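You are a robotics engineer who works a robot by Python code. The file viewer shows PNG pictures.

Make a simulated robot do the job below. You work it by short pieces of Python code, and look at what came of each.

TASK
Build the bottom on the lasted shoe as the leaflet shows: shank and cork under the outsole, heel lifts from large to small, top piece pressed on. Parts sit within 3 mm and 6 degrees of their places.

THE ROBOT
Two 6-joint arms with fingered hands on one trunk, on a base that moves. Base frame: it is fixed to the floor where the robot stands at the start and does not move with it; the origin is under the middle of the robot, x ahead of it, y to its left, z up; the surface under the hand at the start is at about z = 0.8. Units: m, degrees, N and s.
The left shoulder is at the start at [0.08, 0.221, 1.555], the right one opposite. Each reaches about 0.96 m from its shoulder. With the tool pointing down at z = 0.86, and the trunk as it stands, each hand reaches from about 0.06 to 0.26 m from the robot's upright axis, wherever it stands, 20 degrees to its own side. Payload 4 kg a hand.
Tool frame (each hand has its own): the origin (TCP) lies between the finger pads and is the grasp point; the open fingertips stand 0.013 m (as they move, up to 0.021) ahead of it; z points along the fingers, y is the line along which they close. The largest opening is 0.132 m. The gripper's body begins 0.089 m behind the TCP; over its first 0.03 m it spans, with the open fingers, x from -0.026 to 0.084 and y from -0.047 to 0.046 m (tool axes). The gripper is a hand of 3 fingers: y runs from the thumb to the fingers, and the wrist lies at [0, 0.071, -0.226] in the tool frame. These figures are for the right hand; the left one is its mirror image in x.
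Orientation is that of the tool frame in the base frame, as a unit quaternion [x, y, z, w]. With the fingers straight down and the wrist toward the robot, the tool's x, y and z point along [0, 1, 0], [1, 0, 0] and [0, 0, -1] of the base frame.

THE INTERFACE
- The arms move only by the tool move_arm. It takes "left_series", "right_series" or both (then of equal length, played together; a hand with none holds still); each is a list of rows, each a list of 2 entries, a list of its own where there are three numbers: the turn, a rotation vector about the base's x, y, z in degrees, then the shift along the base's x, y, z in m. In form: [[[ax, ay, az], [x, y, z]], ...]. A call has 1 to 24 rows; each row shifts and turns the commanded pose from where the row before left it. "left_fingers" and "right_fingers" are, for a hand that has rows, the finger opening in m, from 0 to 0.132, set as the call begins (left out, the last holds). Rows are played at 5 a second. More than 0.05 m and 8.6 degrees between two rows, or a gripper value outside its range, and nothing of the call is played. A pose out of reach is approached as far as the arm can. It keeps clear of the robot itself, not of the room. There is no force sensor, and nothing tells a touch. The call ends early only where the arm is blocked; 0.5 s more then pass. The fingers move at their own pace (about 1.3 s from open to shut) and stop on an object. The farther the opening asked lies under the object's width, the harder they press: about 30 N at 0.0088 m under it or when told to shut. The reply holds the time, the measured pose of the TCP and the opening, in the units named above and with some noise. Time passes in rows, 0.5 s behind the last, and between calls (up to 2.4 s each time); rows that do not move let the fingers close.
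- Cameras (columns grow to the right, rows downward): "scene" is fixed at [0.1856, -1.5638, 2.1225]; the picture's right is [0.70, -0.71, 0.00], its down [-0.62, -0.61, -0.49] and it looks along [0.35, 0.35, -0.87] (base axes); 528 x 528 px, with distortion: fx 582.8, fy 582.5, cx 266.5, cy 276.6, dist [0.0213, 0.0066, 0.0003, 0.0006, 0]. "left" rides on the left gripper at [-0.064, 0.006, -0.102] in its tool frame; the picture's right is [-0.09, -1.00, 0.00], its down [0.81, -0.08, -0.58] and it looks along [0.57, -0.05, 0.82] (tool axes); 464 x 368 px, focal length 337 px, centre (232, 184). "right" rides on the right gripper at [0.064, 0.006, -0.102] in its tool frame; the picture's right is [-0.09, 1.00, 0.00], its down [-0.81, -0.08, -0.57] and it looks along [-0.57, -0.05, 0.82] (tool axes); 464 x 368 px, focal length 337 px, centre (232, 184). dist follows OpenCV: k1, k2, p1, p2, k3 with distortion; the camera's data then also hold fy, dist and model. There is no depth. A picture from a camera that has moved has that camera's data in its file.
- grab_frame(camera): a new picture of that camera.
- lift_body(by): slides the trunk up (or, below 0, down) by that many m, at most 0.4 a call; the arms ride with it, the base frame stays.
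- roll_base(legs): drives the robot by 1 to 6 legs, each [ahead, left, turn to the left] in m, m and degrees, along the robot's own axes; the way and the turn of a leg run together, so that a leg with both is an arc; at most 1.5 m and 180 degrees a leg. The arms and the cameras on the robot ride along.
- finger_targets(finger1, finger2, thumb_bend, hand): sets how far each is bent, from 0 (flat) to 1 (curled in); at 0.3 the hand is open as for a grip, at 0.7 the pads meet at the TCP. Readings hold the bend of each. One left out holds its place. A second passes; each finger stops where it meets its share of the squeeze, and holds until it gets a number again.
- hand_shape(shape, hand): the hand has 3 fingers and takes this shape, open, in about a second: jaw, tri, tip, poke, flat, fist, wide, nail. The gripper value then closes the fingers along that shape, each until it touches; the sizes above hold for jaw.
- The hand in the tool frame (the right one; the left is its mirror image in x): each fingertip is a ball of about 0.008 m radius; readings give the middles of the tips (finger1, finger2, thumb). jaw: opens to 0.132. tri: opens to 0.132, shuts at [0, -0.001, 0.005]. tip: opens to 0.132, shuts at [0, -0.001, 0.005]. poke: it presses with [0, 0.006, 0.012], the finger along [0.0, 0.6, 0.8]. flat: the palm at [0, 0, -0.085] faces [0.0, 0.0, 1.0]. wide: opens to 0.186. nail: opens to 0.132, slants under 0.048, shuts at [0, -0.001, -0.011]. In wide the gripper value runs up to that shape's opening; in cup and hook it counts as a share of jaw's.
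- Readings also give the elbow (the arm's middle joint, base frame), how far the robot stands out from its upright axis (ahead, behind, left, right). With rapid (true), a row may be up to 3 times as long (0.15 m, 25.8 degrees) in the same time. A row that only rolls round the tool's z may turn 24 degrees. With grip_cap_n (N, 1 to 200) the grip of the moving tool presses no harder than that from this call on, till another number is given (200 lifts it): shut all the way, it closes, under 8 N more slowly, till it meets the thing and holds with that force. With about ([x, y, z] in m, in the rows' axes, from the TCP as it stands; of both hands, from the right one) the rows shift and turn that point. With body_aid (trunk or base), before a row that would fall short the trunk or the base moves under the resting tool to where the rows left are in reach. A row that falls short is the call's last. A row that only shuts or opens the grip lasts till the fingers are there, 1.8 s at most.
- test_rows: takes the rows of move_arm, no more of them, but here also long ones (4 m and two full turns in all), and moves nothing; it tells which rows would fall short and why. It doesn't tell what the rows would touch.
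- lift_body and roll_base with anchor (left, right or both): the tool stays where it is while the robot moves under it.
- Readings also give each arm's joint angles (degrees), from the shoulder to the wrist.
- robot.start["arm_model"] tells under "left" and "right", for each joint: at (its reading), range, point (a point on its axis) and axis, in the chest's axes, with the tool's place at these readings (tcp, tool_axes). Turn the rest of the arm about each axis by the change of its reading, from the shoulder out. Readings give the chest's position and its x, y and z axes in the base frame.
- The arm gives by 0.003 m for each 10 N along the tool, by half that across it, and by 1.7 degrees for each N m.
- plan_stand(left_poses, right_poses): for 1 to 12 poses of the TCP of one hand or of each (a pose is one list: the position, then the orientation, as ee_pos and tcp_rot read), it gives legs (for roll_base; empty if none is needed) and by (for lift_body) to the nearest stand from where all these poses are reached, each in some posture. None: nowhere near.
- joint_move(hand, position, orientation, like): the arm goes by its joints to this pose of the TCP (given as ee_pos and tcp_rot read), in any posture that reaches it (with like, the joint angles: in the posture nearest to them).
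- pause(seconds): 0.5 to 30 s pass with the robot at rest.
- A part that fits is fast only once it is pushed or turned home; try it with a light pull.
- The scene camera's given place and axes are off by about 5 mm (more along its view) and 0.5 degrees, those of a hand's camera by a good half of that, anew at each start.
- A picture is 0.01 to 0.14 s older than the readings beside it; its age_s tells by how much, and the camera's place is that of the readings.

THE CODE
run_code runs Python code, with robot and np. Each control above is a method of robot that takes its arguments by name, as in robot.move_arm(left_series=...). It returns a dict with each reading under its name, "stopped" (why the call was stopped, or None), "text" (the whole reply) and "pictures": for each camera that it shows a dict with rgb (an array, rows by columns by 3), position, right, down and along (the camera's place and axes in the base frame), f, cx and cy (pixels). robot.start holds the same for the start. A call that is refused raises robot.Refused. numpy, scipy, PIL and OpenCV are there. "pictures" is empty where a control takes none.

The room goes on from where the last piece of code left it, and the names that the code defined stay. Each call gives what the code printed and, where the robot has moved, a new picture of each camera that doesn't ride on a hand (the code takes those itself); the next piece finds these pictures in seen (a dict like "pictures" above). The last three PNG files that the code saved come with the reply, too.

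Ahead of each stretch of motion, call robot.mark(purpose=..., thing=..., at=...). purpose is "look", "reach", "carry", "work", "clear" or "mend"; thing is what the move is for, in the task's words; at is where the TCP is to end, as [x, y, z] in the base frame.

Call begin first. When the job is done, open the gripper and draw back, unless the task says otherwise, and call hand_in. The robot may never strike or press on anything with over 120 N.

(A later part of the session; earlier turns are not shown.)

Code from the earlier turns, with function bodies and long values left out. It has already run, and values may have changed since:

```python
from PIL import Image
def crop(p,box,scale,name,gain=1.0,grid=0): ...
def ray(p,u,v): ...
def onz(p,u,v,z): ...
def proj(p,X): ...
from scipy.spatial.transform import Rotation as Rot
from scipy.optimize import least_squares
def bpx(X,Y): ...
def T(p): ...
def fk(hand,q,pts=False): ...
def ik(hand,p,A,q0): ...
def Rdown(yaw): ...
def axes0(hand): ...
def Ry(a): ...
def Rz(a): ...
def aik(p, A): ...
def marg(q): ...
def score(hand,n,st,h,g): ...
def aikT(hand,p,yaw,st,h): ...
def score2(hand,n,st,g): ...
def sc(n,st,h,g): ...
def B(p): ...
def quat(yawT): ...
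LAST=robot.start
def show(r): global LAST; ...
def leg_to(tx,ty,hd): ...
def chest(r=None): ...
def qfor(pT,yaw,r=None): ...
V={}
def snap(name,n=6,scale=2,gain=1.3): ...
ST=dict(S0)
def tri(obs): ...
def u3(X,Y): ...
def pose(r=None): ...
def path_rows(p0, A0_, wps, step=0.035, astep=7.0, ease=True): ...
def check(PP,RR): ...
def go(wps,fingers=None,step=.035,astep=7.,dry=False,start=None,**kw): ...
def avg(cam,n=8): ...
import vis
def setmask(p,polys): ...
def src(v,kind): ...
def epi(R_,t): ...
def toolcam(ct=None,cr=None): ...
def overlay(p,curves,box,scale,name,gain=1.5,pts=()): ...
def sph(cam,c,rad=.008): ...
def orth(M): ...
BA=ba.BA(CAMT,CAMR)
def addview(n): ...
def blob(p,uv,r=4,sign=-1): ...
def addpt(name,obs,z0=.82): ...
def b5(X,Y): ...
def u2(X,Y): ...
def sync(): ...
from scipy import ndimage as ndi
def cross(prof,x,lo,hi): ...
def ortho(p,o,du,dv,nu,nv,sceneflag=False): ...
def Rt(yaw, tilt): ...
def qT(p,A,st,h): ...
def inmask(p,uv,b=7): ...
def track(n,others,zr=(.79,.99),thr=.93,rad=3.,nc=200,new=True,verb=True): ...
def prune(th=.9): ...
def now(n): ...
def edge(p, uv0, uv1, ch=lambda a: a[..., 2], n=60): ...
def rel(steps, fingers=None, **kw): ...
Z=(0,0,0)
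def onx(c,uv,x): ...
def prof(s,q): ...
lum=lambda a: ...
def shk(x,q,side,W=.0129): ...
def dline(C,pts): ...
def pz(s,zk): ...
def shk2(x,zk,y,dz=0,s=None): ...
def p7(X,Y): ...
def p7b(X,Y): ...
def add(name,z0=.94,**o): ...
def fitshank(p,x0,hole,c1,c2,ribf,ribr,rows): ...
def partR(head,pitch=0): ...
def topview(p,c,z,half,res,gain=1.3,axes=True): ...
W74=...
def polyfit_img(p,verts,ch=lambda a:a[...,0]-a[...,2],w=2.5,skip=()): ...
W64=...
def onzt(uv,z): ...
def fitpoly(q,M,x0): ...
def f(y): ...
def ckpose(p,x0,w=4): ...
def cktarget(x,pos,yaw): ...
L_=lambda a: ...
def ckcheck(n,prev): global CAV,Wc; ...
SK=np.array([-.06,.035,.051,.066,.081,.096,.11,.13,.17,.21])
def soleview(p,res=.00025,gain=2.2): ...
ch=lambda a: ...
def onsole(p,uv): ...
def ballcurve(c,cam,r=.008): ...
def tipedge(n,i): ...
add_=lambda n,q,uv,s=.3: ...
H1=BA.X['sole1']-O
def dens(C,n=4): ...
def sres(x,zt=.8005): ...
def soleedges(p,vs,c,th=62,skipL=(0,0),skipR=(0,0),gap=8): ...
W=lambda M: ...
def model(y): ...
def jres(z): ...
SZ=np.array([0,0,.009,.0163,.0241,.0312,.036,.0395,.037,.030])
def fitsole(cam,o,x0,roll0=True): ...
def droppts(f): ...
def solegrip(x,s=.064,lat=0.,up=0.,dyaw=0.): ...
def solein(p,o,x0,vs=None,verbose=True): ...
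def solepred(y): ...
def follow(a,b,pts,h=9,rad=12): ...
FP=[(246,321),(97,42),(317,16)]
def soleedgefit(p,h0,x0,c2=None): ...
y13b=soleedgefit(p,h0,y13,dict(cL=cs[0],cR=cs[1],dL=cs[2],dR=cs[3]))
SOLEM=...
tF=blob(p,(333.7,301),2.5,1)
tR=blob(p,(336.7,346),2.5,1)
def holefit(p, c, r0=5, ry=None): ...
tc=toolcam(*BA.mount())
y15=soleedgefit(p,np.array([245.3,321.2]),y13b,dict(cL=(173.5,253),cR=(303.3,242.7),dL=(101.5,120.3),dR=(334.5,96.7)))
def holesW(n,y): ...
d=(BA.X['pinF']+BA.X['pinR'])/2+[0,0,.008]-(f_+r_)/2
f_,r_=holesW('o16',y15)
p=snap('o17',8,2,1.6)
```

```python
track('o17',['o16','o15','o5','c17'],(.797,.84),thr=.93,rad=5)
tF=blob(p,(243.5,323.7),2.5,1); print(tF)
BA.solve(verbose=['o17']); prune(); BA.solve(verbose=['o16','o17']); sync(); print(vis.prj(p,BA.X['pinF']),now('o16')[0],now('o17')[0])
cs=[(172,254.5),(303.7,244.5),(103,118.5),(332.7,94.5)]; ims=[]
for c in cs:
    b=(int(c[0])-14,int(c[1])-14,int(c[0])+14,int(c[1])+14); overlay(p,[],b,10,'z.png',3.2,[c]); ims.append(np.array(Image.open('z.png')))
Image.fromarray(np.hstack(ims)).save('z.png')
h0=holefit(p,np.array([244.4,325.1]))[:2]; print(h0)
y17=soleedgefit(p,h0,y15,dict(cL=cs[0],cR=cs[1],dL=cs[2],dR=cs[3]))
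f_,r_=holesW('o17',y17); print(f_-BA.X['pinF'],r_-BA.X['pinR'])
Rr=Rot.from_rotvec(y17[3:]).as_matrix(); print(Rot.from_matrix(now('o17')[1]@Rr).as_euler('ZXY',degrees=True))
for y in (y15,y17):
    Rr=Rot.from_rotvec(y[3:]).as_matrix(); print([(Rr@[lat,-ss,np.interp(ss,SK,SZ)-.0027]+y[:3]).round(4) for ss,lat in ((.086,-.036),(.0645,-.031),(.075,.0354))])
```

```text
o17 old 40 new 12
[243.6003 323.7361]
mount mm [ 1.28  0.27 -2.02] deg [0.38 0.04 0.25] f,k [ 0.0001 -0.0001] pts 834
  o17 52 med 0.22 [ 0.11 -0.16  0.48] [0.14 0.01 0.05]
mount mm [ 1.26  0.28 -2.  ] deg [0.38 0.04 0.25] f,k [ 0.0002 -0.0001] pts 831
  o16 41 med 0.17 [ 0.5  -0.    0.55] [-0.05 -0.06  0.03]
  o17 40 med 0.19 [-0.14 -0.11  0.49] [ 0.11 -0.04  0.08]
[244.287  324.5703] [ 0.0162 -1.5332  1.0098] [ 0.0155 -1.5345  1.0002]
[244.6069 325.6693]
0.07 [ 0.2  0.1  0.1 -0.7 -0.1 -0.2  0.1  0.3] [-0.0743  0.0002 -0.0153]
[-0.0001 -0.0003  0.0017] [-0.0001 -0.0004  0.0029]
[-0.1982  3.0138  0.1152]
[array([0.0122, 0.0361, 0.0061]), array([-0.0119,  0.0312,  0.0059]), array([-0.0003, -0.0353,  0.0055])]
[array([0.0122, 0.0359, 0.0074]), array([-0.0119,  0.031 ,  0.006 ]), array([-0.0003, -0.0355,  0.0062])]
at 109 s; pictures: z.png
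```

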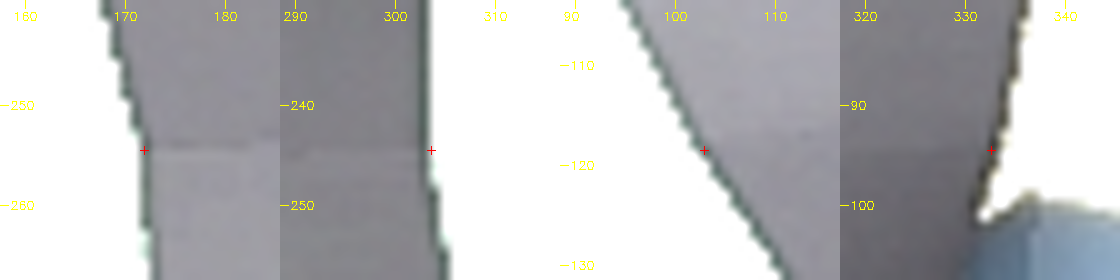

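```python
r=rel([(.0005,-.0015,0),Z,(0,0,-.0015),(0,0,-.0015),Z])
p=snap('o18',8,2,1.6); addview('o18'); setmask(p,SOLEM); print(follow(V['o17'],p,[(97,40),(315,15)]).round(2))
track('o18',['o17','o16','o15','o5'],(.797,.84),thr=.93,rad=5,new=False)
BA.solve(verbose=['o18']); prune(); BA.solve(verbose=False); sync(); print(vis.prj(p,BA.X['pinF']),now('o18')[0])
overlay(p,[],(225,305,270,368),12,'z.png',2.2)
```

```text
t 110.3 stopped None | base T [-0.3974 -0.8893] 25.0 | tcp T [ 0.016  -1.5335  0.9975] yaw 179.63 z [-0.0092 -0.4567 -0.8896] | w 0.0637 | q [89.6, 5.9, 0.0, 101.0, 27.2, -68.4, 104.3] chest 1.5057
[[-1.83  2.05  0.92]
 [ 1.4   1.11  0.91]]
o18 old 41 new 0
mount mm [ 1.28  0.28 -2.02] deg [0.38 0.04 0.25] f,k [ 0.0002 -0.0002] pts 831
  o18 41 med 0.34 [ 0.22 -0.44 -0.12] [0.2  0.04 0.03]
[245.3346 328.4503] [ 0.016  -1.5343  0.9967]
at 110 s; pictures: scene, o18.png, z.png
```

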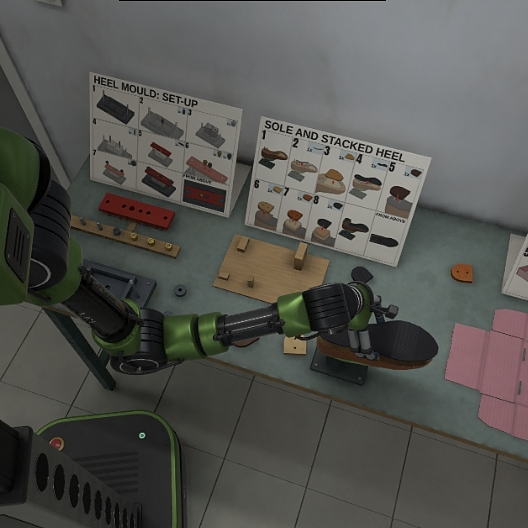

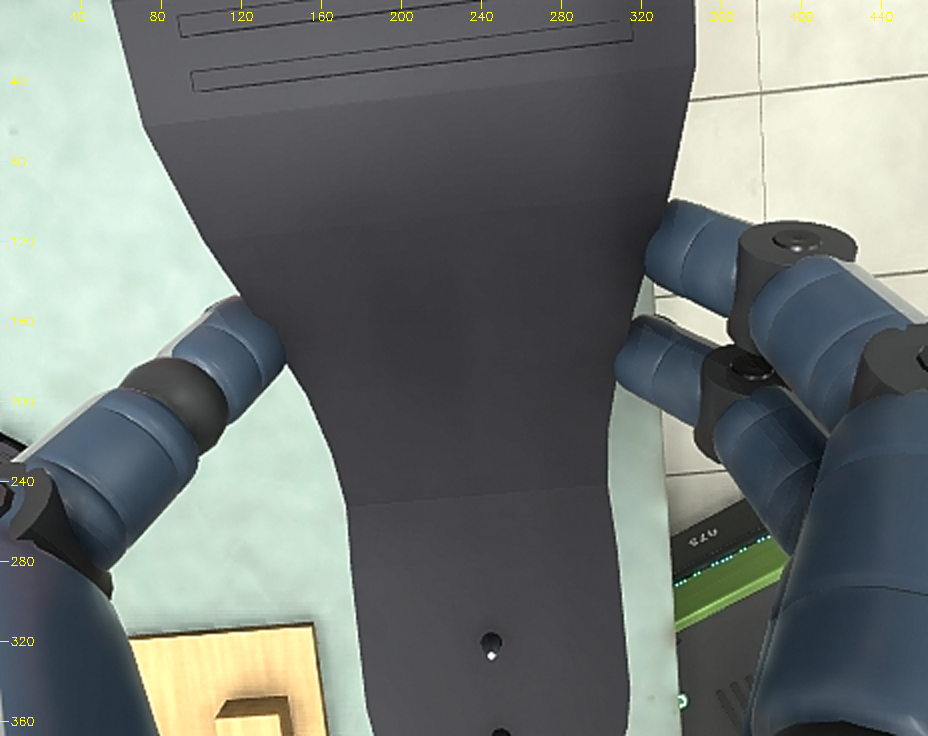

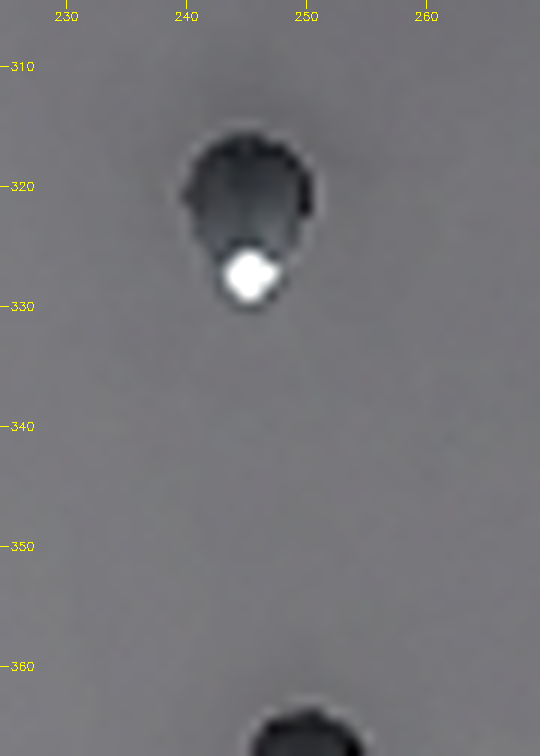

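```python
def chk(n,prev,zr=(.797,.84),mask=None):
    p=snap(n,8,2,1.6); addview(n); setmask(p,mask or SOLEM)
    track(n,prev,zr,thr=.93,rad=5,new=False); BA.solve(verbose=False); prune(); BA.solve(verbose=[n]); sync(); print(now(n)[0]); return p
r=rel([(0,0,-.003),(0,0,-.004),(0,0,-.005),(0,0,-.004),Z])
p=chk('o19',['o18','o17','o16','o15','o5']); print(follow(V['o16'],p,[(97,40),(315,15)]).round(2))
overlay(p,[],(225,305,270,368),12,'z.png',2.2)
```

```text
t 111.4 stopped None | base T [-0.3973 -0.8894] 25.0 | tcp T [ 0.015  -1.534   0.9811] yaw 179.63 z [-0.0092 -0.4567 -0.8896] | w 0.0637 | q [89.7, 5.5, 0.0, 98.7, 27.8, -66.1, 102.9] chest 1.5057
o19 old 31 new 0
mount mm [ 1.29  0.28 -1.97] deg [0.38 0.04 0.25] f,k [ 0.0002 -0.0002] pts 831
  o19 28 med 0.25 [ 0.48 -0.37  0.27] [ 0.04 -0.05 -0.05]
[ 0.0156 -1.5343  0.9814]
[[ 0.86 -0.75  0.78]
 [-0.28 -0.77  0.84]]
at 111 s; pictures: scene, o19.png, z.png
```

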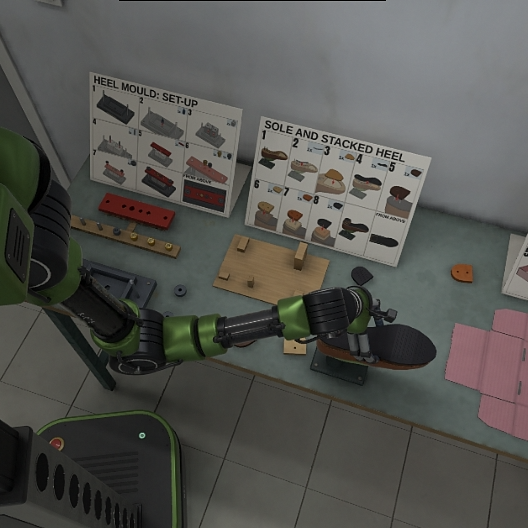

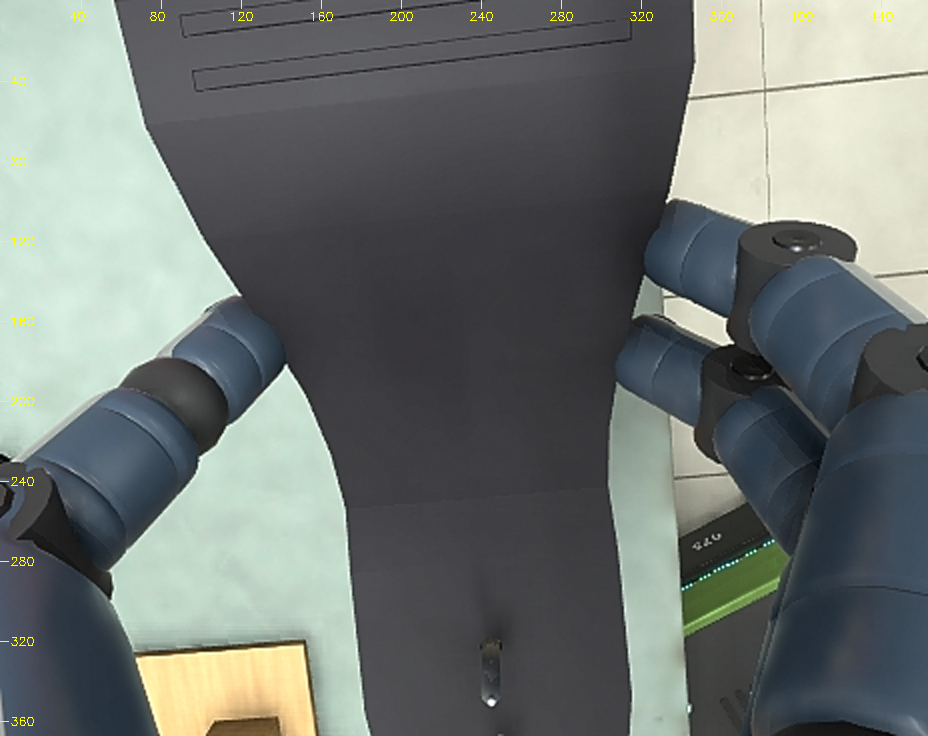

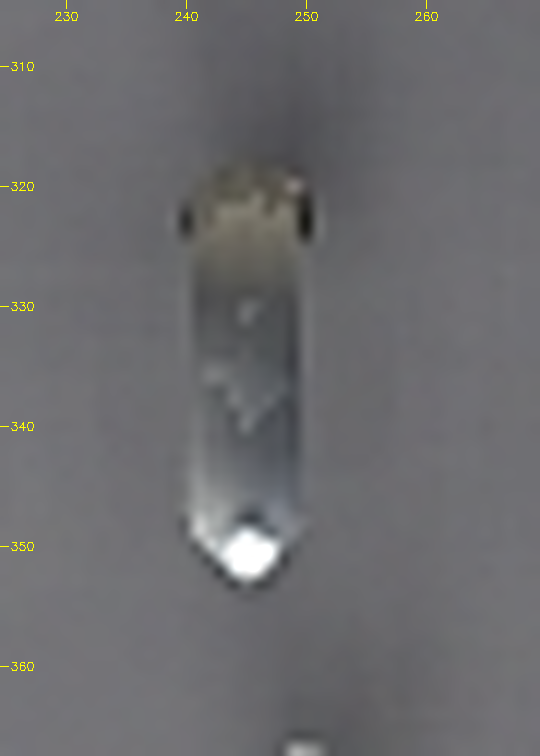

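```python
r=rel([(0,-.0005,-.002),(0,-.0001,-.005),(0,0,-.005),(0,0,-.003),(0,0,-.002),Z])
p=chk('o20',['o19','o18','o17','o16','o15','o5']); print(follow(V['o16'],p,[(97,40),(315,15)]).round(2))
overlay(p,[],(225,305,270,368),12,'z.png',2.2)
```

```text
t 112.8 stopped None | base T [-0.3973 -0.8894] 25.0 | tcp T [ 0.0163 -1.5342  0.9656] yaw 179.63 z [-0.0092 -0.4567 -0.8896] | w 0.0637 | q [89.7, 5.2, 0.0, 96.4, 28.3, -63.8, 101.5] chest 1.5058
o20 old 23 new 0
mount mm [ 1.3   0.3  -1.98] deg [0.38 0.03 0.25] f,k [ 0.0001 -0.0001] pts 831
  o20 21 med 0.19 [-0.15  0.29  0.49] [-0.1  -0.03  0.03]
[ 0.0159 -1.5338  0.9661]
[[-1.17 -0.28  0.8 ]
 [ 0.54 -0.8   0.82]]
at 113 s; pictures: scene, o20.png, z.png
```

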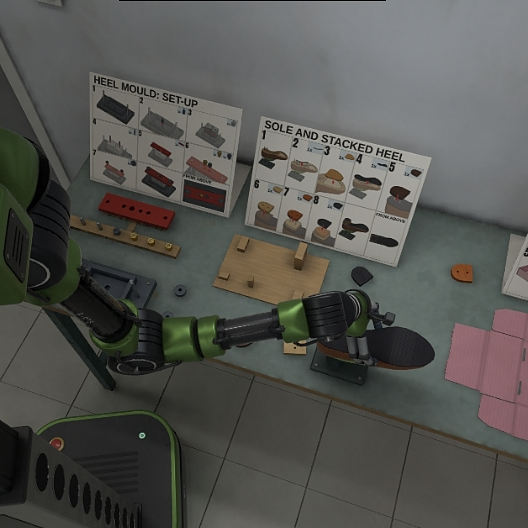

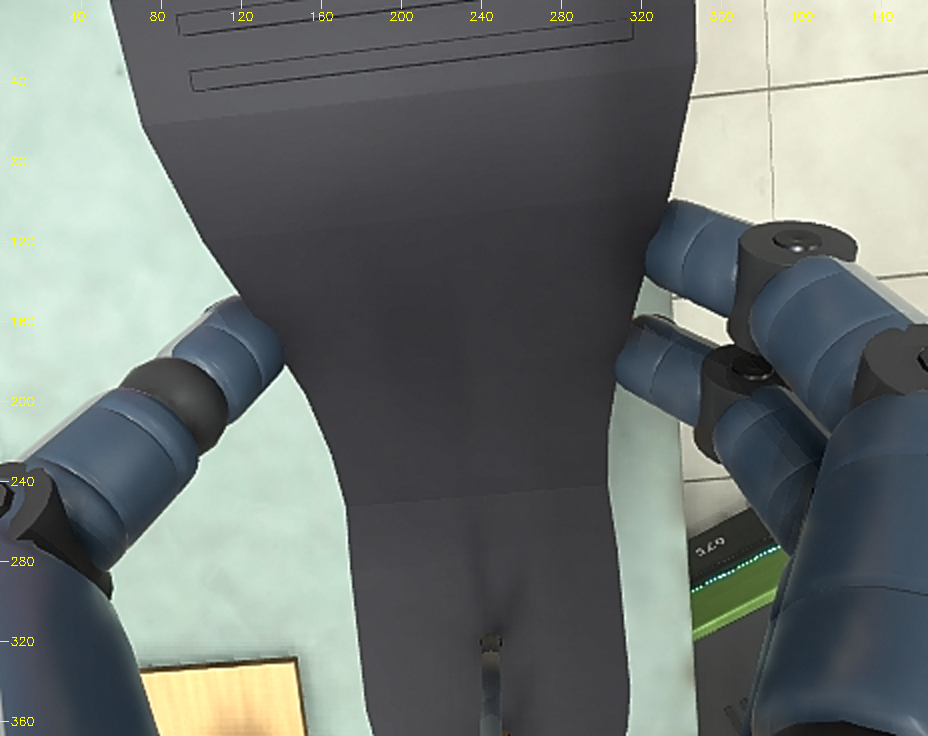

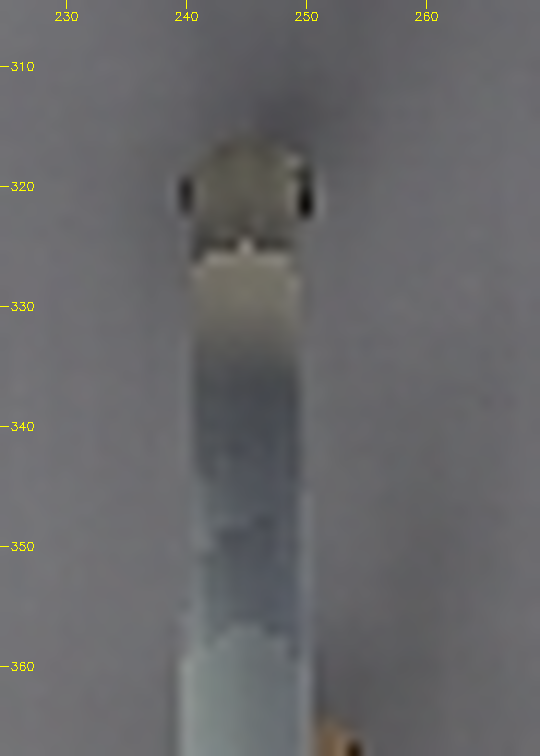

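```python
robot.mark(purpose='clear',thing='outsole',at=B([.016,-1.50,1.012]).tolist())
r=rel([Z,Z],fingers=.086)
r=go([((.016,-1.531,.99),Rt(180,24)),((.02,-1.50,1.012),Rt(183,17))],step=.02,astep=5)
r=rel([Z])
p=snap('o21',10,2,1.8); addview('o21'); print(vis.prj(p,np.array([BA.X['pinF'],BA.X['pinR']])))
```

```text
t 114.1 stopped None | base T [-0.3973 -0.8894] 25.0 | tcp T [ 0.0158 -1.5341  0.9626] yaw 179.63 z [-0.0092 -0.4567 -0.8896] | w 0.0845 | q [89.8, 5.3, 0.0, 96.1, 28.4, -63.6, 101.4] chest 1.5057
5 rows; margins [18, 17, 17, 17, 17, 17]
t 115.6 stopped None | base T [-0.3973 -0.8894] 25.0 | tcp T [ 0.0203 -1.501   1.0146] yaw 183.02 z [ 0.0198 -0.2951 -0.9553] | w 0.0848 | q [90.5, 7.9, 0.0, 103.7, 31.7, -81.5, 109.1] chest 1.5057
t 115.9 stopped None | base T [-0.3973 -0.8894] 25.0 | tcp T [ 0.0204 -1.5012  1.0144] yaw 183.03 z [ 0.0204 -0.2925 -0.9561] | w 0.0848 | q [90.5, 7.9, 0.0, 103.7, 31.8, -81.5, 109.1] chest 1.5057
[[241.7397 227.9414]
 [243.4034 269.6959]]
at 116 s; pictures: scene, o21.png
```

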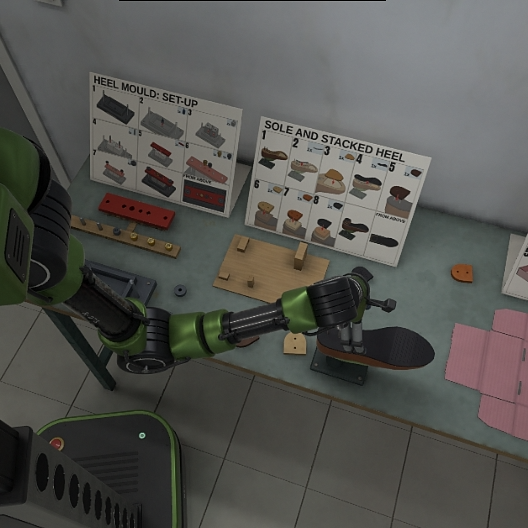

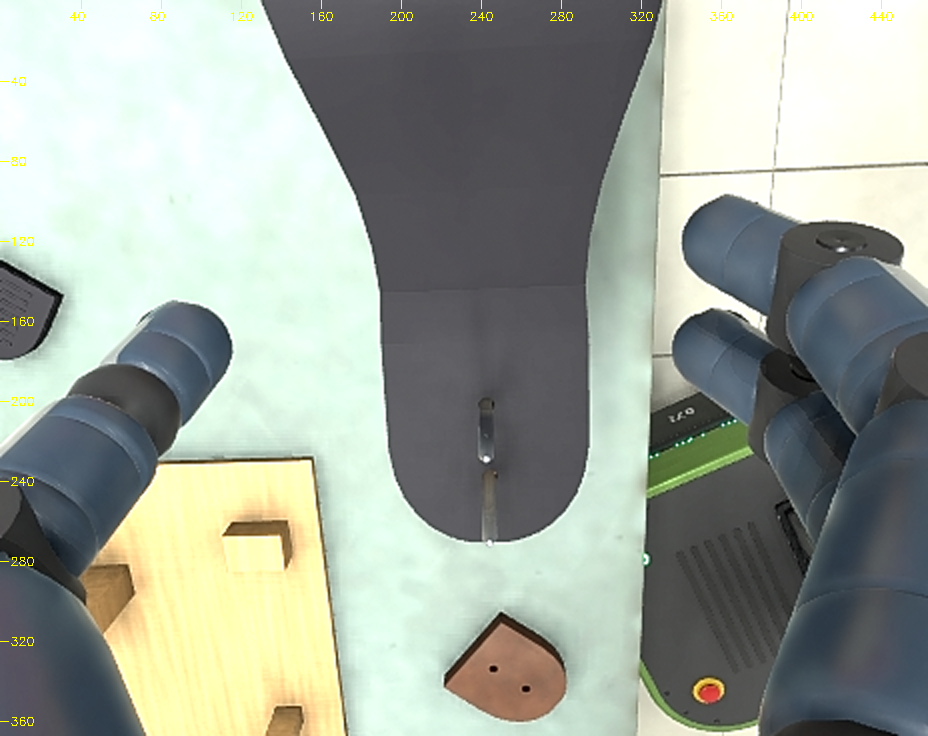

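```python
W84=[[(0,225),(45,185),(80,146),(120,150),(120,190),(42,300),(78,368),(0,368)],[(464,150),(455,105),(350,93),(335,110),(330,190),(402,280),(376,368),(464,368)]]
setmask(p,W84+[[(322,0),(464,0),(464,368),(316,368)],[(125,0),(335,0),(300,130),(300,275),(188,275),(185,130)]])
add_('o21','pinF',blob(p,(242.3,229),2.5,1),.25); add_('o21','pinR',blob(p,(244.3,271),2.2,1),.35)
add_('o21','brown2',blob(p,(246.3,334),3),.3); add_('o21','brown1',blob(p,(262.7,344),3),.3)
track('o21',['o5','c17','s7','o16','s1'],(.797,.84),thr=.93,rad=4)
BA.solve(verbose=False); prune(); BA.solve(verbose=['o21']); sync(); print([BA.res[('o21',k)].round(2) for k in ('pinF','pinR','brown1','brown2')],BA.X['brown1'],BA.X['brown2'])
ims=[]
cs=[(189.5,146),(292.3,143),(143,30),(326.5,22),(242.7,201.5),(244.3,237)]
for c in cs:
    b=(int(c[0])-14,int(c[1])-14,int(c[0])+14,int(c[1])+14); overlay(p,[],b,10,'z.png',3.,[c]); ims.append(np.array(Image.open('z.png')))
Image.fromarray(np.vstack([np.hstack(ims[:3]),np.hstack(ims[3:])])).save('z.png')
xo=fitsole(p,dict(cL=cs[0],cR=cs[1],dL=cs[2],dR=cs[3],h0=cs[4],h1=cs[5]),np.r_[.016,-1.461,.941,0,0,0],False)
for c,q in ((cs[4],'pinF'),(cs[5],'pinR')):
    d=vis.rays(p,c); print(p['position']+d*(BA.X[q][1]-p['position'][1])/d[1])
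print(BA.X['gRL'],BA.X['gFL'],BA.X['cav1'])
```

```text
o21 old 90 new 29
mount mm [ 1.27  0.28 -2.02] deg [0.38 0.04 0.26] f,k [ 0.0003 -0.    ] pts 858
  o21 100 med 0.14 [ 0.39 -0.41 -0.82] [ 0.03 -0.03 -0.02]
[array([-0.01,  0.02]), array([-0.09, -0.01]), array([ 0.01, -0.09]), array([-0.02, -0.05])] [-0.0007 -1.2289  0.8074] [ 0.0182 -1.2437  0.8074]
[ 0.0157 -1.4613  0.9406] [-0.3131 -1.2795 -0.3377] [ 0.4  0.   0.3 -0.6  0.1  0.5  0.  -0.4  0.1  0.4 -0.6 -0.1]
[ 0.0158 -1.461   0.9396]
[ 0.0155 -1.4371  0.9396]
[ 0.0234 -1.4498  0.9359] [ 0.0239 -1.5688  0.9725] [-0.0047 -1.5778  0.9743]
at 116 s; pictures: z.png
```

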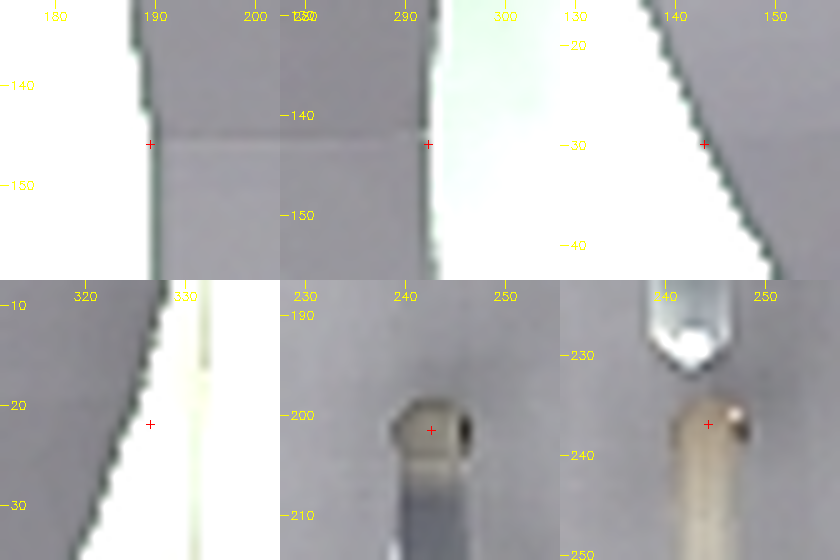

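```python
ims=[]
for n in ['v1','v2','o21']:
    ims.append(topview(V[n],(.009,-1.236),.8074,.05,.0002,1.5))
Image.fromarray(np.hstack(ims)).save('z.png')
```

```text
at 116 s; pictures: z.png
```

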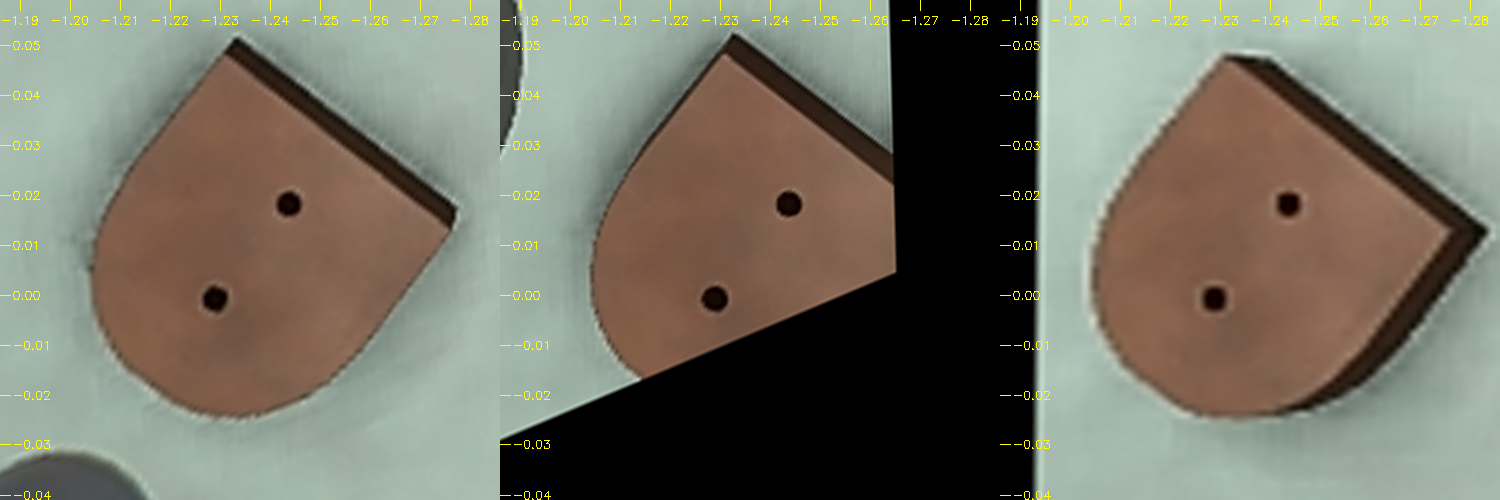

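```python
hf,hr=BA.X['brown2'].copy(),BA.X['brown1'].copy(); u=(hf-hr); u[2]=0; u/=np.linalg.norm(u); yaw=np.degrees(np.arctan2(u[1],u[0]))+270
Ab=Rdown(yaw); Pb=np.r_[(hf-.004*u)[:2],.8135]-Ab@[0,-.0005,0]; print(yaw,Pb)
robot.mark(purpose='reach',thing='brown heel lift',at=B(Pb).tolist())
r=go([((.018,-1.39,1.005),Rt(198,10)),((.015,-1.28,.925),Rt(222,3)),(Pb+[0,0,.025],Ab)],fingers=.068,step=.045,astep=8,start=now('o21'),grip_cap_n=6)
show(robot.pause(seconds=.5))
p=snap('b1',10,2,1.5); addview('b1'); print(vis.prj(p,np.array([hf,hr])))
```

```text
232.0613504098009 [ 0.0147 -1.2416  0.8135]
9 rows; margins [17, 18, 19, 20, 18, 17, 16, 17, 20, 21]
t 118.8 stopped None | base T [-0.3973 -0.8894] 25.0 | tcp T [ 0.0142 -1.2407  0.8404] yaw 231.83 z [-0.0028 -0.0006 -1.    ] | w 0.0673 | q [75.0, -9.4, 0.0, 95.2, 38.9, -94.3, 78.1] chest 1.5058
t 119.3 stopped None | base T [-0.3973 -0.8894] 25.0 | tcp T [ 0.014  -1.2412  0.8399] yaw 231.83 z [-0.0028 -0.0006 -1.    ] | w 0.0673 | q [75.1, -9.4, 0.0, 95.1, 38.9, -94.3, 78.1] chest 1.5058
[[227.1821 120.9073]
 [232.6102 167.5402]]
at 119 s; pictures: scene, b1.png
```

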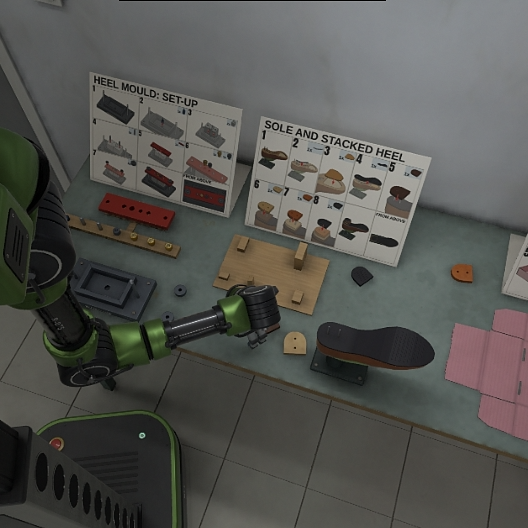

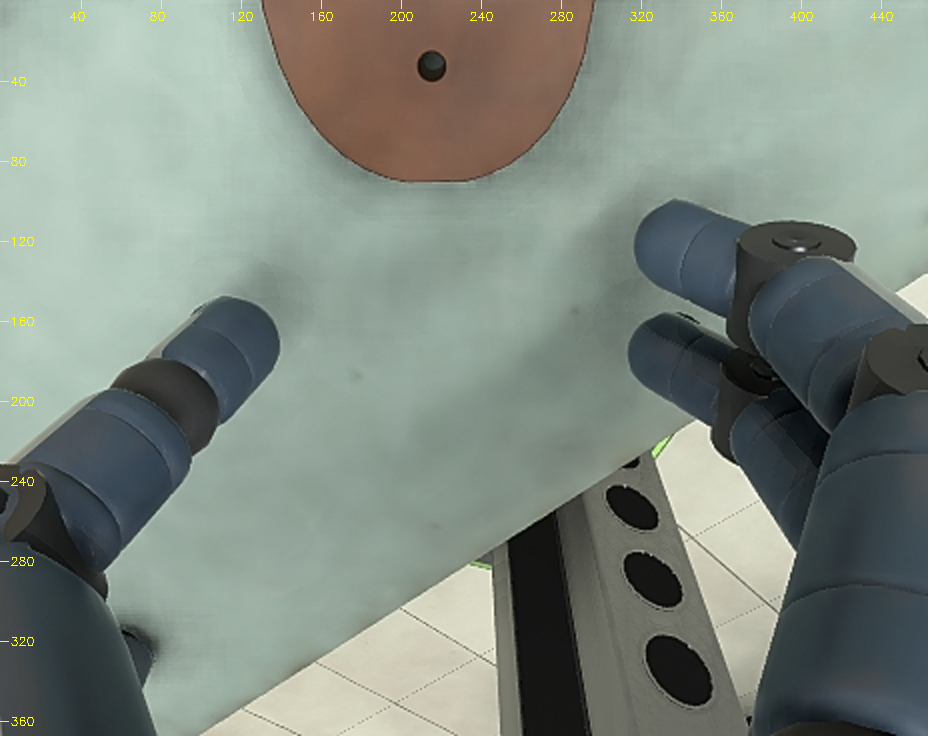

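```python
print(p['position'],p['along'],p['right'])
print('edge',[onz(p,*uv,.799).round(4) for uv in ((100,368),(300,240),(464,137))])
print('nut',BA.X['nut1'],BA.X['nut2'],vis.prj(p,BA.X['nut1']),vis.prj(p,BA.X['nut2']))
print('hole',onz(p,215,33,.8074),'back',onz(p,219,90.5,.8074))
q=V['o21']; print('edge o21',[onz(q,*uv,.799).round(4) for uv in ((330,60),(319,350))])
s=avg('scene',10); S2=dict(ST); S2['rgb']=s['rgb']
overlay(S2,[],(200,270,330,380),8,'scene.png',2.,[proj(S2,hf)[0],proj(S2,hr)[0]])
print(LAST['text'])
```

```text
[ 0.0621 -1.2868  0.9429] [-0.418  0.391 -0.82 ] [-0.6905 -0.7233  0.0072]
edge [array([-0.0711, -1.0091,  0.799 ]), array([-0.0688, -1.2192,  0.799 ]), array([-0.0687, -1.3167,  0.799 ])]
nut [ 0.0692 -1.0435  0.8131] [-0.0112 -1.0435  0.8127] [-77.5813 285.4187] [ 48.0537 339.1195]
hole [ 0.0468 -1.2651  0.8074] back [ 0.0302 -1.2507  0.8074]
edge o21 [array([-0.0673, -1.5441,  0.799 ]), array([-0.0697, -1.211 ,  0.799 ])]
clock: 119.3
left_ee_pos: [0.0954, -0.5461, 0.8932]
left_tcp_rot: [0.325, 0.913, 0.232, 0.083]
left_grip_width: 0.132
left_shape: jaw
left_bend: [0.3, 0.3, 0.3]
left_fingertips: [[-0.0116, 0.0743, 0.005], [0.0128, 0.0741, 0.0047], [-0.0006, -0.0752, 0.0036]]
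left_joint angles: [0.0, -21.3, 0.0, 115.1, -0.1, -105.1, 0.0]
left_elbow: [-0.152, -0.8468, 1.1424]
right_ee_pos: [0.5567, -1.1094, 0.8399]
right_tcp_rot: [0.994, -0.106, -0.001, 0.001]
right_grip_width: 0.0673
right_shape: jaw
right_bend: [0.49, 0.5, 0.49]
right_fingertips: [[0.0123, 0.0426, 0.005], [-0.0116, 0.0424, 0.0052], [0.0, -0.0429, 0.0048]]
right_joint angles: [75.1, -9.4, 0.0, 95.1, 38.9, -94.3, 78.1]
right_elbow: [0.2334, -1.0393, 1.1286]
trunk travel left (down, up): [-0.758, 0.082]
robot x, y, heading: [0.0328, -0.9736, 51.0]
stands out: [0.448, 0.29, 0.292, 0.58]
chest position: [0.0345, -0.9718, 1.5058]
chest axes: [[0.6309, 0.7759, -0.0007], [-0.7759, 0.6309, 0.0005], [0.0008, 0.0002, 1.0]]
at 119 s; pictures: scene.png
```

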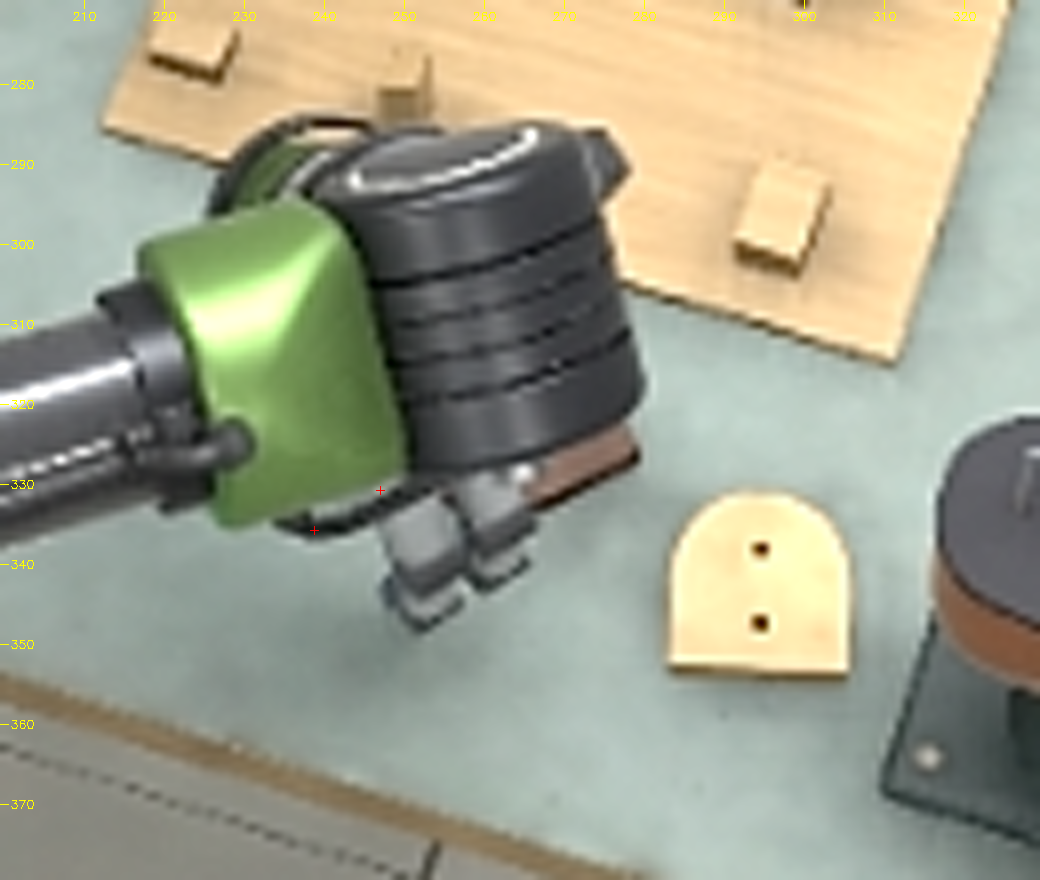

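```python
print(BA.X['boardA'],BA.X['boardB'],BA.X['boardC'])
droppts(lambda q,X: np.hypot(X[0]-.012,X[1]+1.238)<.045 and X[2]>.803)
hr=onz(p,*blob(p,(215,33),9),.8074); hf=hr+.024*u
Pb=np.r_[(hf-.004*u)[:2],.8135]-Ab@[0,-.0005,0]; print(Pb)
robot.mark(purpose='reach',thing='brown heel lift',at=B(Pb).tolist())
r=go([(Pb+[0,0,.016],Ab)],step=.025,start=now('b1'))
r=rel([Z,Z])
p=snap('b2',10,2,1.5); addview('b2'); print(vis.prj(p,np.array([hf,hr])))
```

```text
[ 0.1119 -1.1143  0.8031] [ 0.1121 -1.3796  0.8032] [ 0.2801 -1.3779  0.8031]
[ 0.0622 -1.2778  0.8135]
4 rows; margins [21, 22, 22, 23, 24]
t 120.6 stopped None | base T [-0.3973 -0.8894] 25.0 | tcp T [ 0.0638 -1.2797  0.8286] yaw 232.29 z [-0.0038 -0.0023 -1.    ] | w 0.0673 | q [73.2, 0.0, 0.0, 83.7, 39.2, -91.8, 77.8] chest 1.5058
t 121.1 stopped None | base T [-0.3973 -0.8894] 25.0 | tcp T [ 0.0636 -1.2796  0.8286] yaw 232.29 z [-0.0032 -0.0051 -1.    ] | w 0.0673 | q [73.1, -0.1, 0.0, 83.8, 39.1, -91.7, 77.8] chest 1.5058
[[224.2609 137.07  ]
 [229.7624 184.6768]]
at 121 s; pictures: scene, b2.png
```

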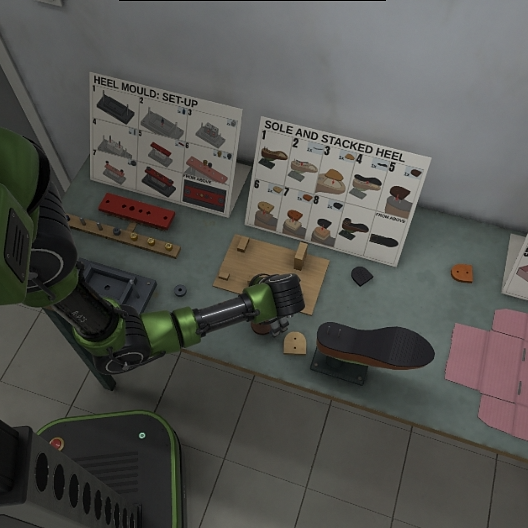

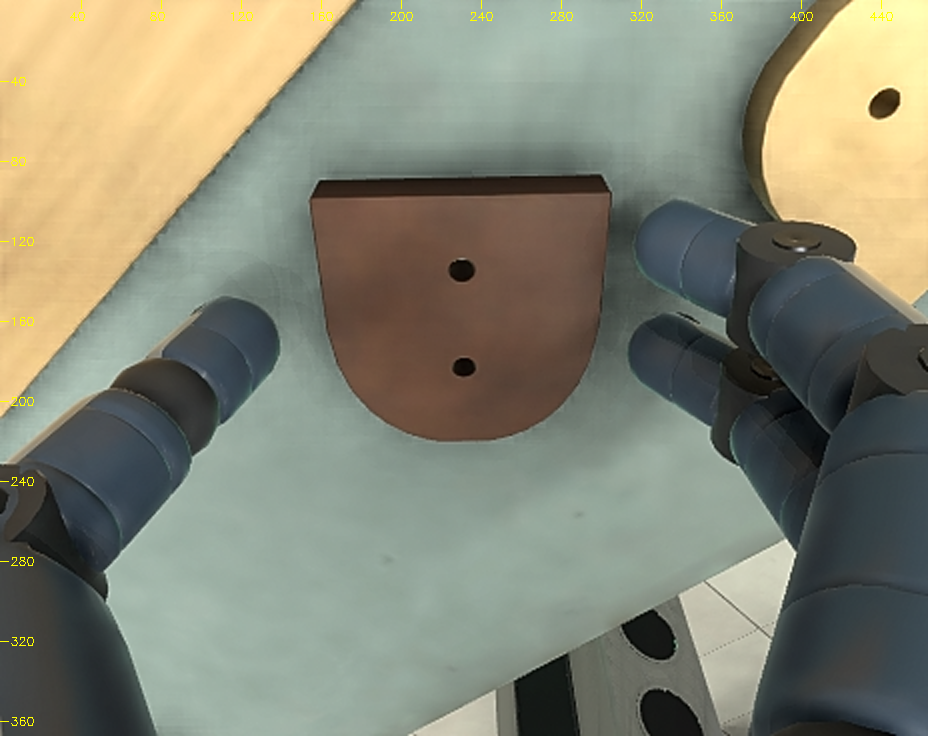

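```python
setmask(p,W64+W74+[[(200,368),(400,265),(464,368)],[(148,80),(312,80),(305,225),(160,225)]])
fb=holefit(p,np.array([230.3,135.2]),6)[:2]; rb=holefit(p,np.array([231.6,183.3]),5.5)[:2]; print(fb,rb)
add('bF',.8074,b2=(*fb,.2)); add('bR',.8074,b2=(*rb,.2),b1=(*holefit(V['b1'],np.array([215.3,33.]),7)[:2],.3))
setmask(V['b1'],W64+W74+[[(100,368),(464,135),(464,368)],[(125,0),(305,0),(280,95),(160,95)]])
track('b1',['o21','v1','v2','c1'],(.796,.803),thr=.92,rad=4)
track('b2',['b1','v1','v2','v9','c1','o21'],(.796,.806),thr=.92,rad=4)
BA.solve(verbose=False); prune(); BA.solve(verbose=['b1','b2']); sync(); print(BA.X['bR'])
chR=lambda a:a[...,0]-.6*a[...,1]
def lineint(a,b):
    def L(P_):
        c=P_.mean(0); v=np.linalg.svd(P_-c)[2][1]; return v,v@c
    (v1,c1),(v2,c2)=L(a),L(b); return np.linalg.solve([v1,v2],[c1,c2])
def edgepts(p,a,b,n=12,w=3,ch=ch):
    a,b=np.array(a,float),np.array(b,float); d=(b-a)/np.linalg.norm(b-a); nn=np.array([d[1],-d[0]])
    return np.array([edge(p,a+(b-a)*t-nn*w,a+(b-a)*t+nn*w,ch) for t in np.linspace(.06,.94,n)])
top=edgepts(p,(155,99.5),(304.5,96),20); bot=edgepts(p,(160,90.5),(300,87.3),20); sl=edgepts(p,(155,101),(162,155)); sr=edgepts(p,(304.5,98),(300,152))
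cl,cr=lineint(top,sl),lineint(top,sr); print(cl,cr)
for z in (.806,.807,.808):
    F,R_,CL,CR=[onz(p,*x,z) for x in (fb,rb,cl,cr)]; uu=(F-R_)/np.linalg.norm(F-R_)
    d=vis.rays(p,bot.mean(0)); t=((CL-p['position'])@uu)/(d@uu)
    print(z,'spacing',np.linalg.norm(F-R_).round(5),'width',np.linalg.norm(CL-CR).round(4),'breast',((CL+CR)/2-F)@uu,'head',np.degrees(np.arctan2(uu[1],uu[0])).round(2),np.degrees(np.arctan2(*(CL-CR)[1::-1])).round(2)-90,'bottom z',(p['position']+d*t)[2].round(4))
```

```text
[230.469 134.883] [231.5646 183.1949]
b1 old 1 new 37
b2 old 6 new 47
mount mm [ 1.22  0.43 -2.04] deg [0.36 0.04 0.28] f,k [0.0002 0.0001] pts 913
  b1 27 med 0.1 [ 0.06 -0.68 -0.26] [-0.    0.14 -0.08]
  b2 42 med 0.11 [0.23 0.25 0.23] [-0.   -0.09 -0.01]
[ 0.0467 -1.266   0.8074]
[153.6811  98.7378] [305.0557  96.0298]
0.806 spacing 0.02439 width 0.0588 breast 0.01611230096380748 head -42.14 -42.33 bottom z 0.7957
0.807 spacing 0.0242 width 0.0584 breast 0.015985424479826902 head -42.14 -42.33 bottom z 0.7968
0.808 spacing 0.02401 width 0.0579 breast 0.015858547995846163 head -42.14 -42.33 bottom z 0.7979
at 121 s; pictures: none, as the robot has not moved
```

```python
def Rx(a): return Rot.from_rotvec([a,0,0]).as_matrix()
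ZL=.8077
F,R_=onz(p,*fb,ZL),onz(p,*rb,ZL); yaw=270-42.2; Ab=Rdown(yaw)@Rx(np.radians(-.8)); u=Rdown(yaw)[:,0]
Pb=np.r_[(F-.004*u)[:2],.813]-Rdown(yaw)@[0,-.0005,0]; print(Pb,now('b2')[0])
r=go([(Pb+[0,0,.007],Ab),(Pb,Ab)],fingers=.064,step=.008,start=now('b2'))
r=rel([Z]); print(r['right_fingertips'])
p=snap('b3',8,2,1.5); addview('b3')
LM=dict(F=np.zeros(3),R=np.array([-.024,0,0]),CL=np.array([.0159,.029,0]),CR=np.array([.0159,-.029,0]))
print(vis.prj(p,np.array([F,R_])))
```

```text
[ 0.0614 -1.2799  0.813 ] [ 0.063  -1.2787  0.8287]
3 rows; margins [24, 26, 28, 29]
t 122.1 stopped None | base T [-0.3973 -0.8894] 25.0 | tcp T [ 0.0612 -1.2805  0.8133] yaw 227.68 z [-0.0111 -0.0021 -0.9999] | w 0.0641 | q [73.2, -0.2, 0.0, 81.5, 39.2, -87.2, 80.0] chest 1.5059
t 122.5 stopped None | base T [-0.3973 -0.8894] 25.0 | tcp T [ 0.0611 -1.2806  0.8133] yaw 227.68 z [-0.0095 -0.0032 -1.    ] | w 0.0641 | q [73.3, -0.2, 0.0, 81.5, 39.2, -87.2, 80.0] chest 1.5059
[[0.0124, 0.04, 0.0054], [-0.0116, 0.0395, 0.005], [0.0006, -0.0412, 0.004]]
[[223.0915 150.6593]
 [229.8006 201.5253]]
at 123 s; pictures: scene, b3.png
```

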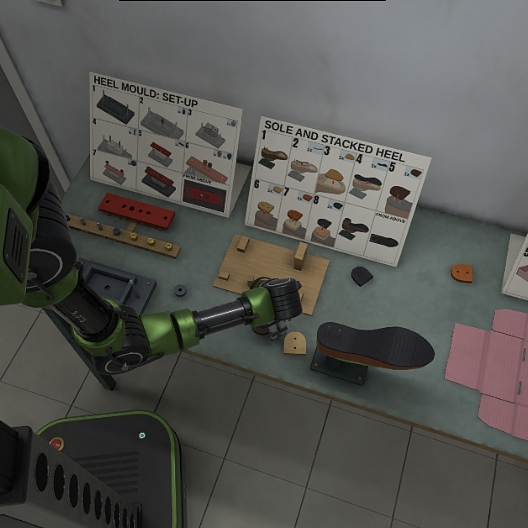

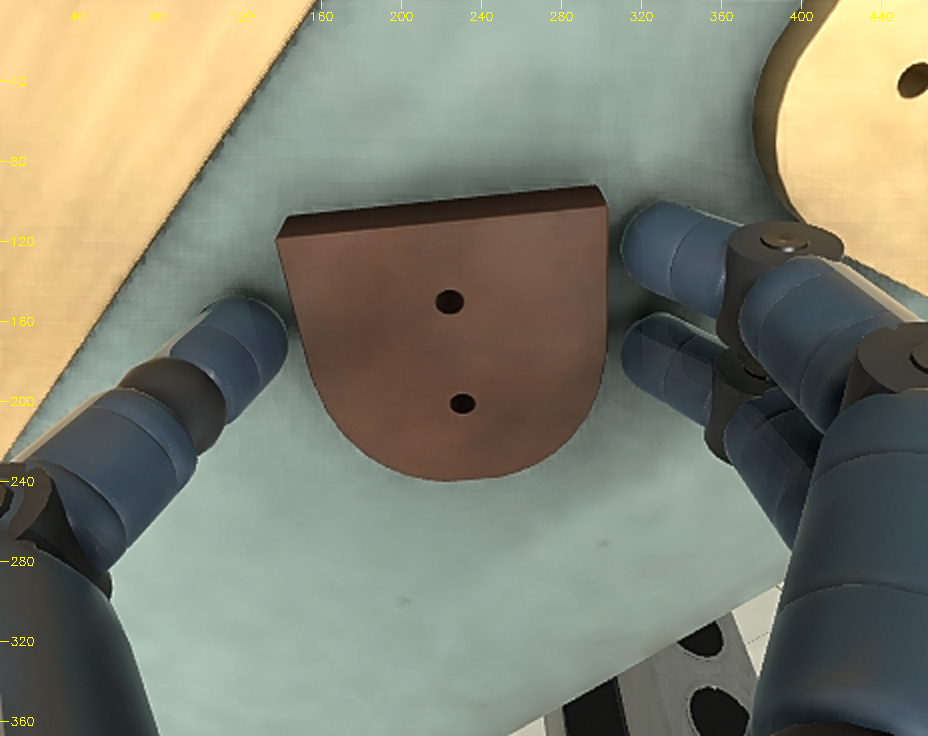

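```python
def liftobs(p,fu,ru,cl,cr,rh=6.5,sides=(.28,.28)):
    f=holefit(p,np.array(fu,float),rh)[:2]; r=holefit(p,np.array(ru,float),rh*.9)[:2]
    cl,cr=np.array(cl,float),np.array(cr,float)
    for _ in range(2):
        top=edgepts(p,cl,cr,20,2.5); 
        ax=(r-f)
        sl=edgepts(p,cl+ax*.02,cl+ax*sides[0]*2+(cr-cl)*.025,8); sr=edgepts(p,cr+ax*.02,cr+ax*sides[1]*2-(cr-cl)*.025,8)
        cl,cr=lineint(top,sl),lineint(top,sr)
    return dict(F=f,R=r,CL=cl,CR=cr)
def liftfit(cam,o,M,y0,nprior=None):
    def f(z):
        Rr=Rot.from_rotvec(z[3:6]).as_matrix()
        r=[(vis.prj(cam,Rr@M[k]+z[:3])-uv)*(1.5 if k in 'FR' else 1) for k,uv in o.items()]
        if nprior is not None: r.append((Rr[:,2]-nprior[0])/np.radians(nprior[1])*.25)
        return np.concatenate(r)
    s=least_squares(f,y0,loss='soft_l1',x_scale=[.001]*3+[.02]*3); Rr=Rot.from_rotvec(s.x[3:]).as_matrix()
    print('F',s.x[:3].round(4),'u',Rr[:,0].round(3),'n',Rr[:,2].round(3),'res',s.fun.round(1)); return s.x
tc=toolcam(*BA.mount())
o3=liftobs(p,(224.3,150.7),(231,201.5),(137.5,119.5),(303.3,103)); print(o3)
yb=liftfit(tc,o3,LM,np.r_[.004,0,.005,np.pi,0,0],(now('b3')[1][2],.3))
r=rel([Z,Z,Z],fingers=.05,grip_cap_n=6); print(r['right_fingertips'])
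p=snap('b4',6,2,1.5)
robot.mark(purpose='carry',thing='brown heel lift',at=B([.0159,-1.457,.956]).tolist())
r=rel([(0,0,.004),(0,0,.008),Z]); print(r['right_fingertips'])
p=snap('b5',8,2,1.5); addview('b5')
print(follow(V['b3'],V['b4'],[o3[k] for k in o3],7).round(2),follow(V['b4'],V['b5'],[o3[k] for k in o3],7).round(2))
```

```text
{'F': array([224.4184, 150.5732]), 'R': array([230.8592, 201.413 ]), 'CL': array([136.3144, 118.9888]), 'CR': array([302.5031, 102.5774])}
F [ 0.0044 -0.0007  0.0063] u [ 1.    -0.006 -0.001] n [-0.001  0.008 -1.   ] res [-0.5  0.3 -0.2 -0.2  0.4  0.2  0.5 -0.4  0.1 -0.1 -0. ]
t 123.5 stopped None | base T [-0.3973 -0.8894] 25.0 | tcp T [ 0.0616 -1.2806  0.8132] yaw 227.56 z [-0.0072  0.0001 -1.    ] | w 0.0557 | q [73.4, -0.2, 0.0, 81.4, 39.5, -87.3, 79.9] chest 1.5058
[[0.0115, 0.0341, 0.0048], [-0.0122, 0.0353, 0.0048], [-0.0003, -0.0387, 0.0039]]
t 124.4 stopped None | base T [-0.3973 -0.8894] 25.0 | tcp T [ 0.0603 -1.2793  0.8245] yaw 227.68 z [-0.0095 -0.0032 -1.    ] | w 0.0546 | q [73.3, -0.7, 0.0, 83.9, 39.1, -88.7, 81.2] chest 1.5058
[[0.0115, 0.0341, 0.0048], [-0.0119, 0.035, 0.0051], [-0.0006, -0.0373, 0.004]]
[[-3.97  1.58  0.97]
 [-2.81  1.12  0.99]
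 [-3.76  2.4   0.99]
 [-5.15 -0.21  0.85]] [[ 1.41 -0.16  0.99]
 [ 1.26 -1.32  0.98]
 [ 0.56  0.53  0.97]
 [ 1.91  1.2   0.86]]
at 124 s; pictures: scene, b4.png, b5.png
```

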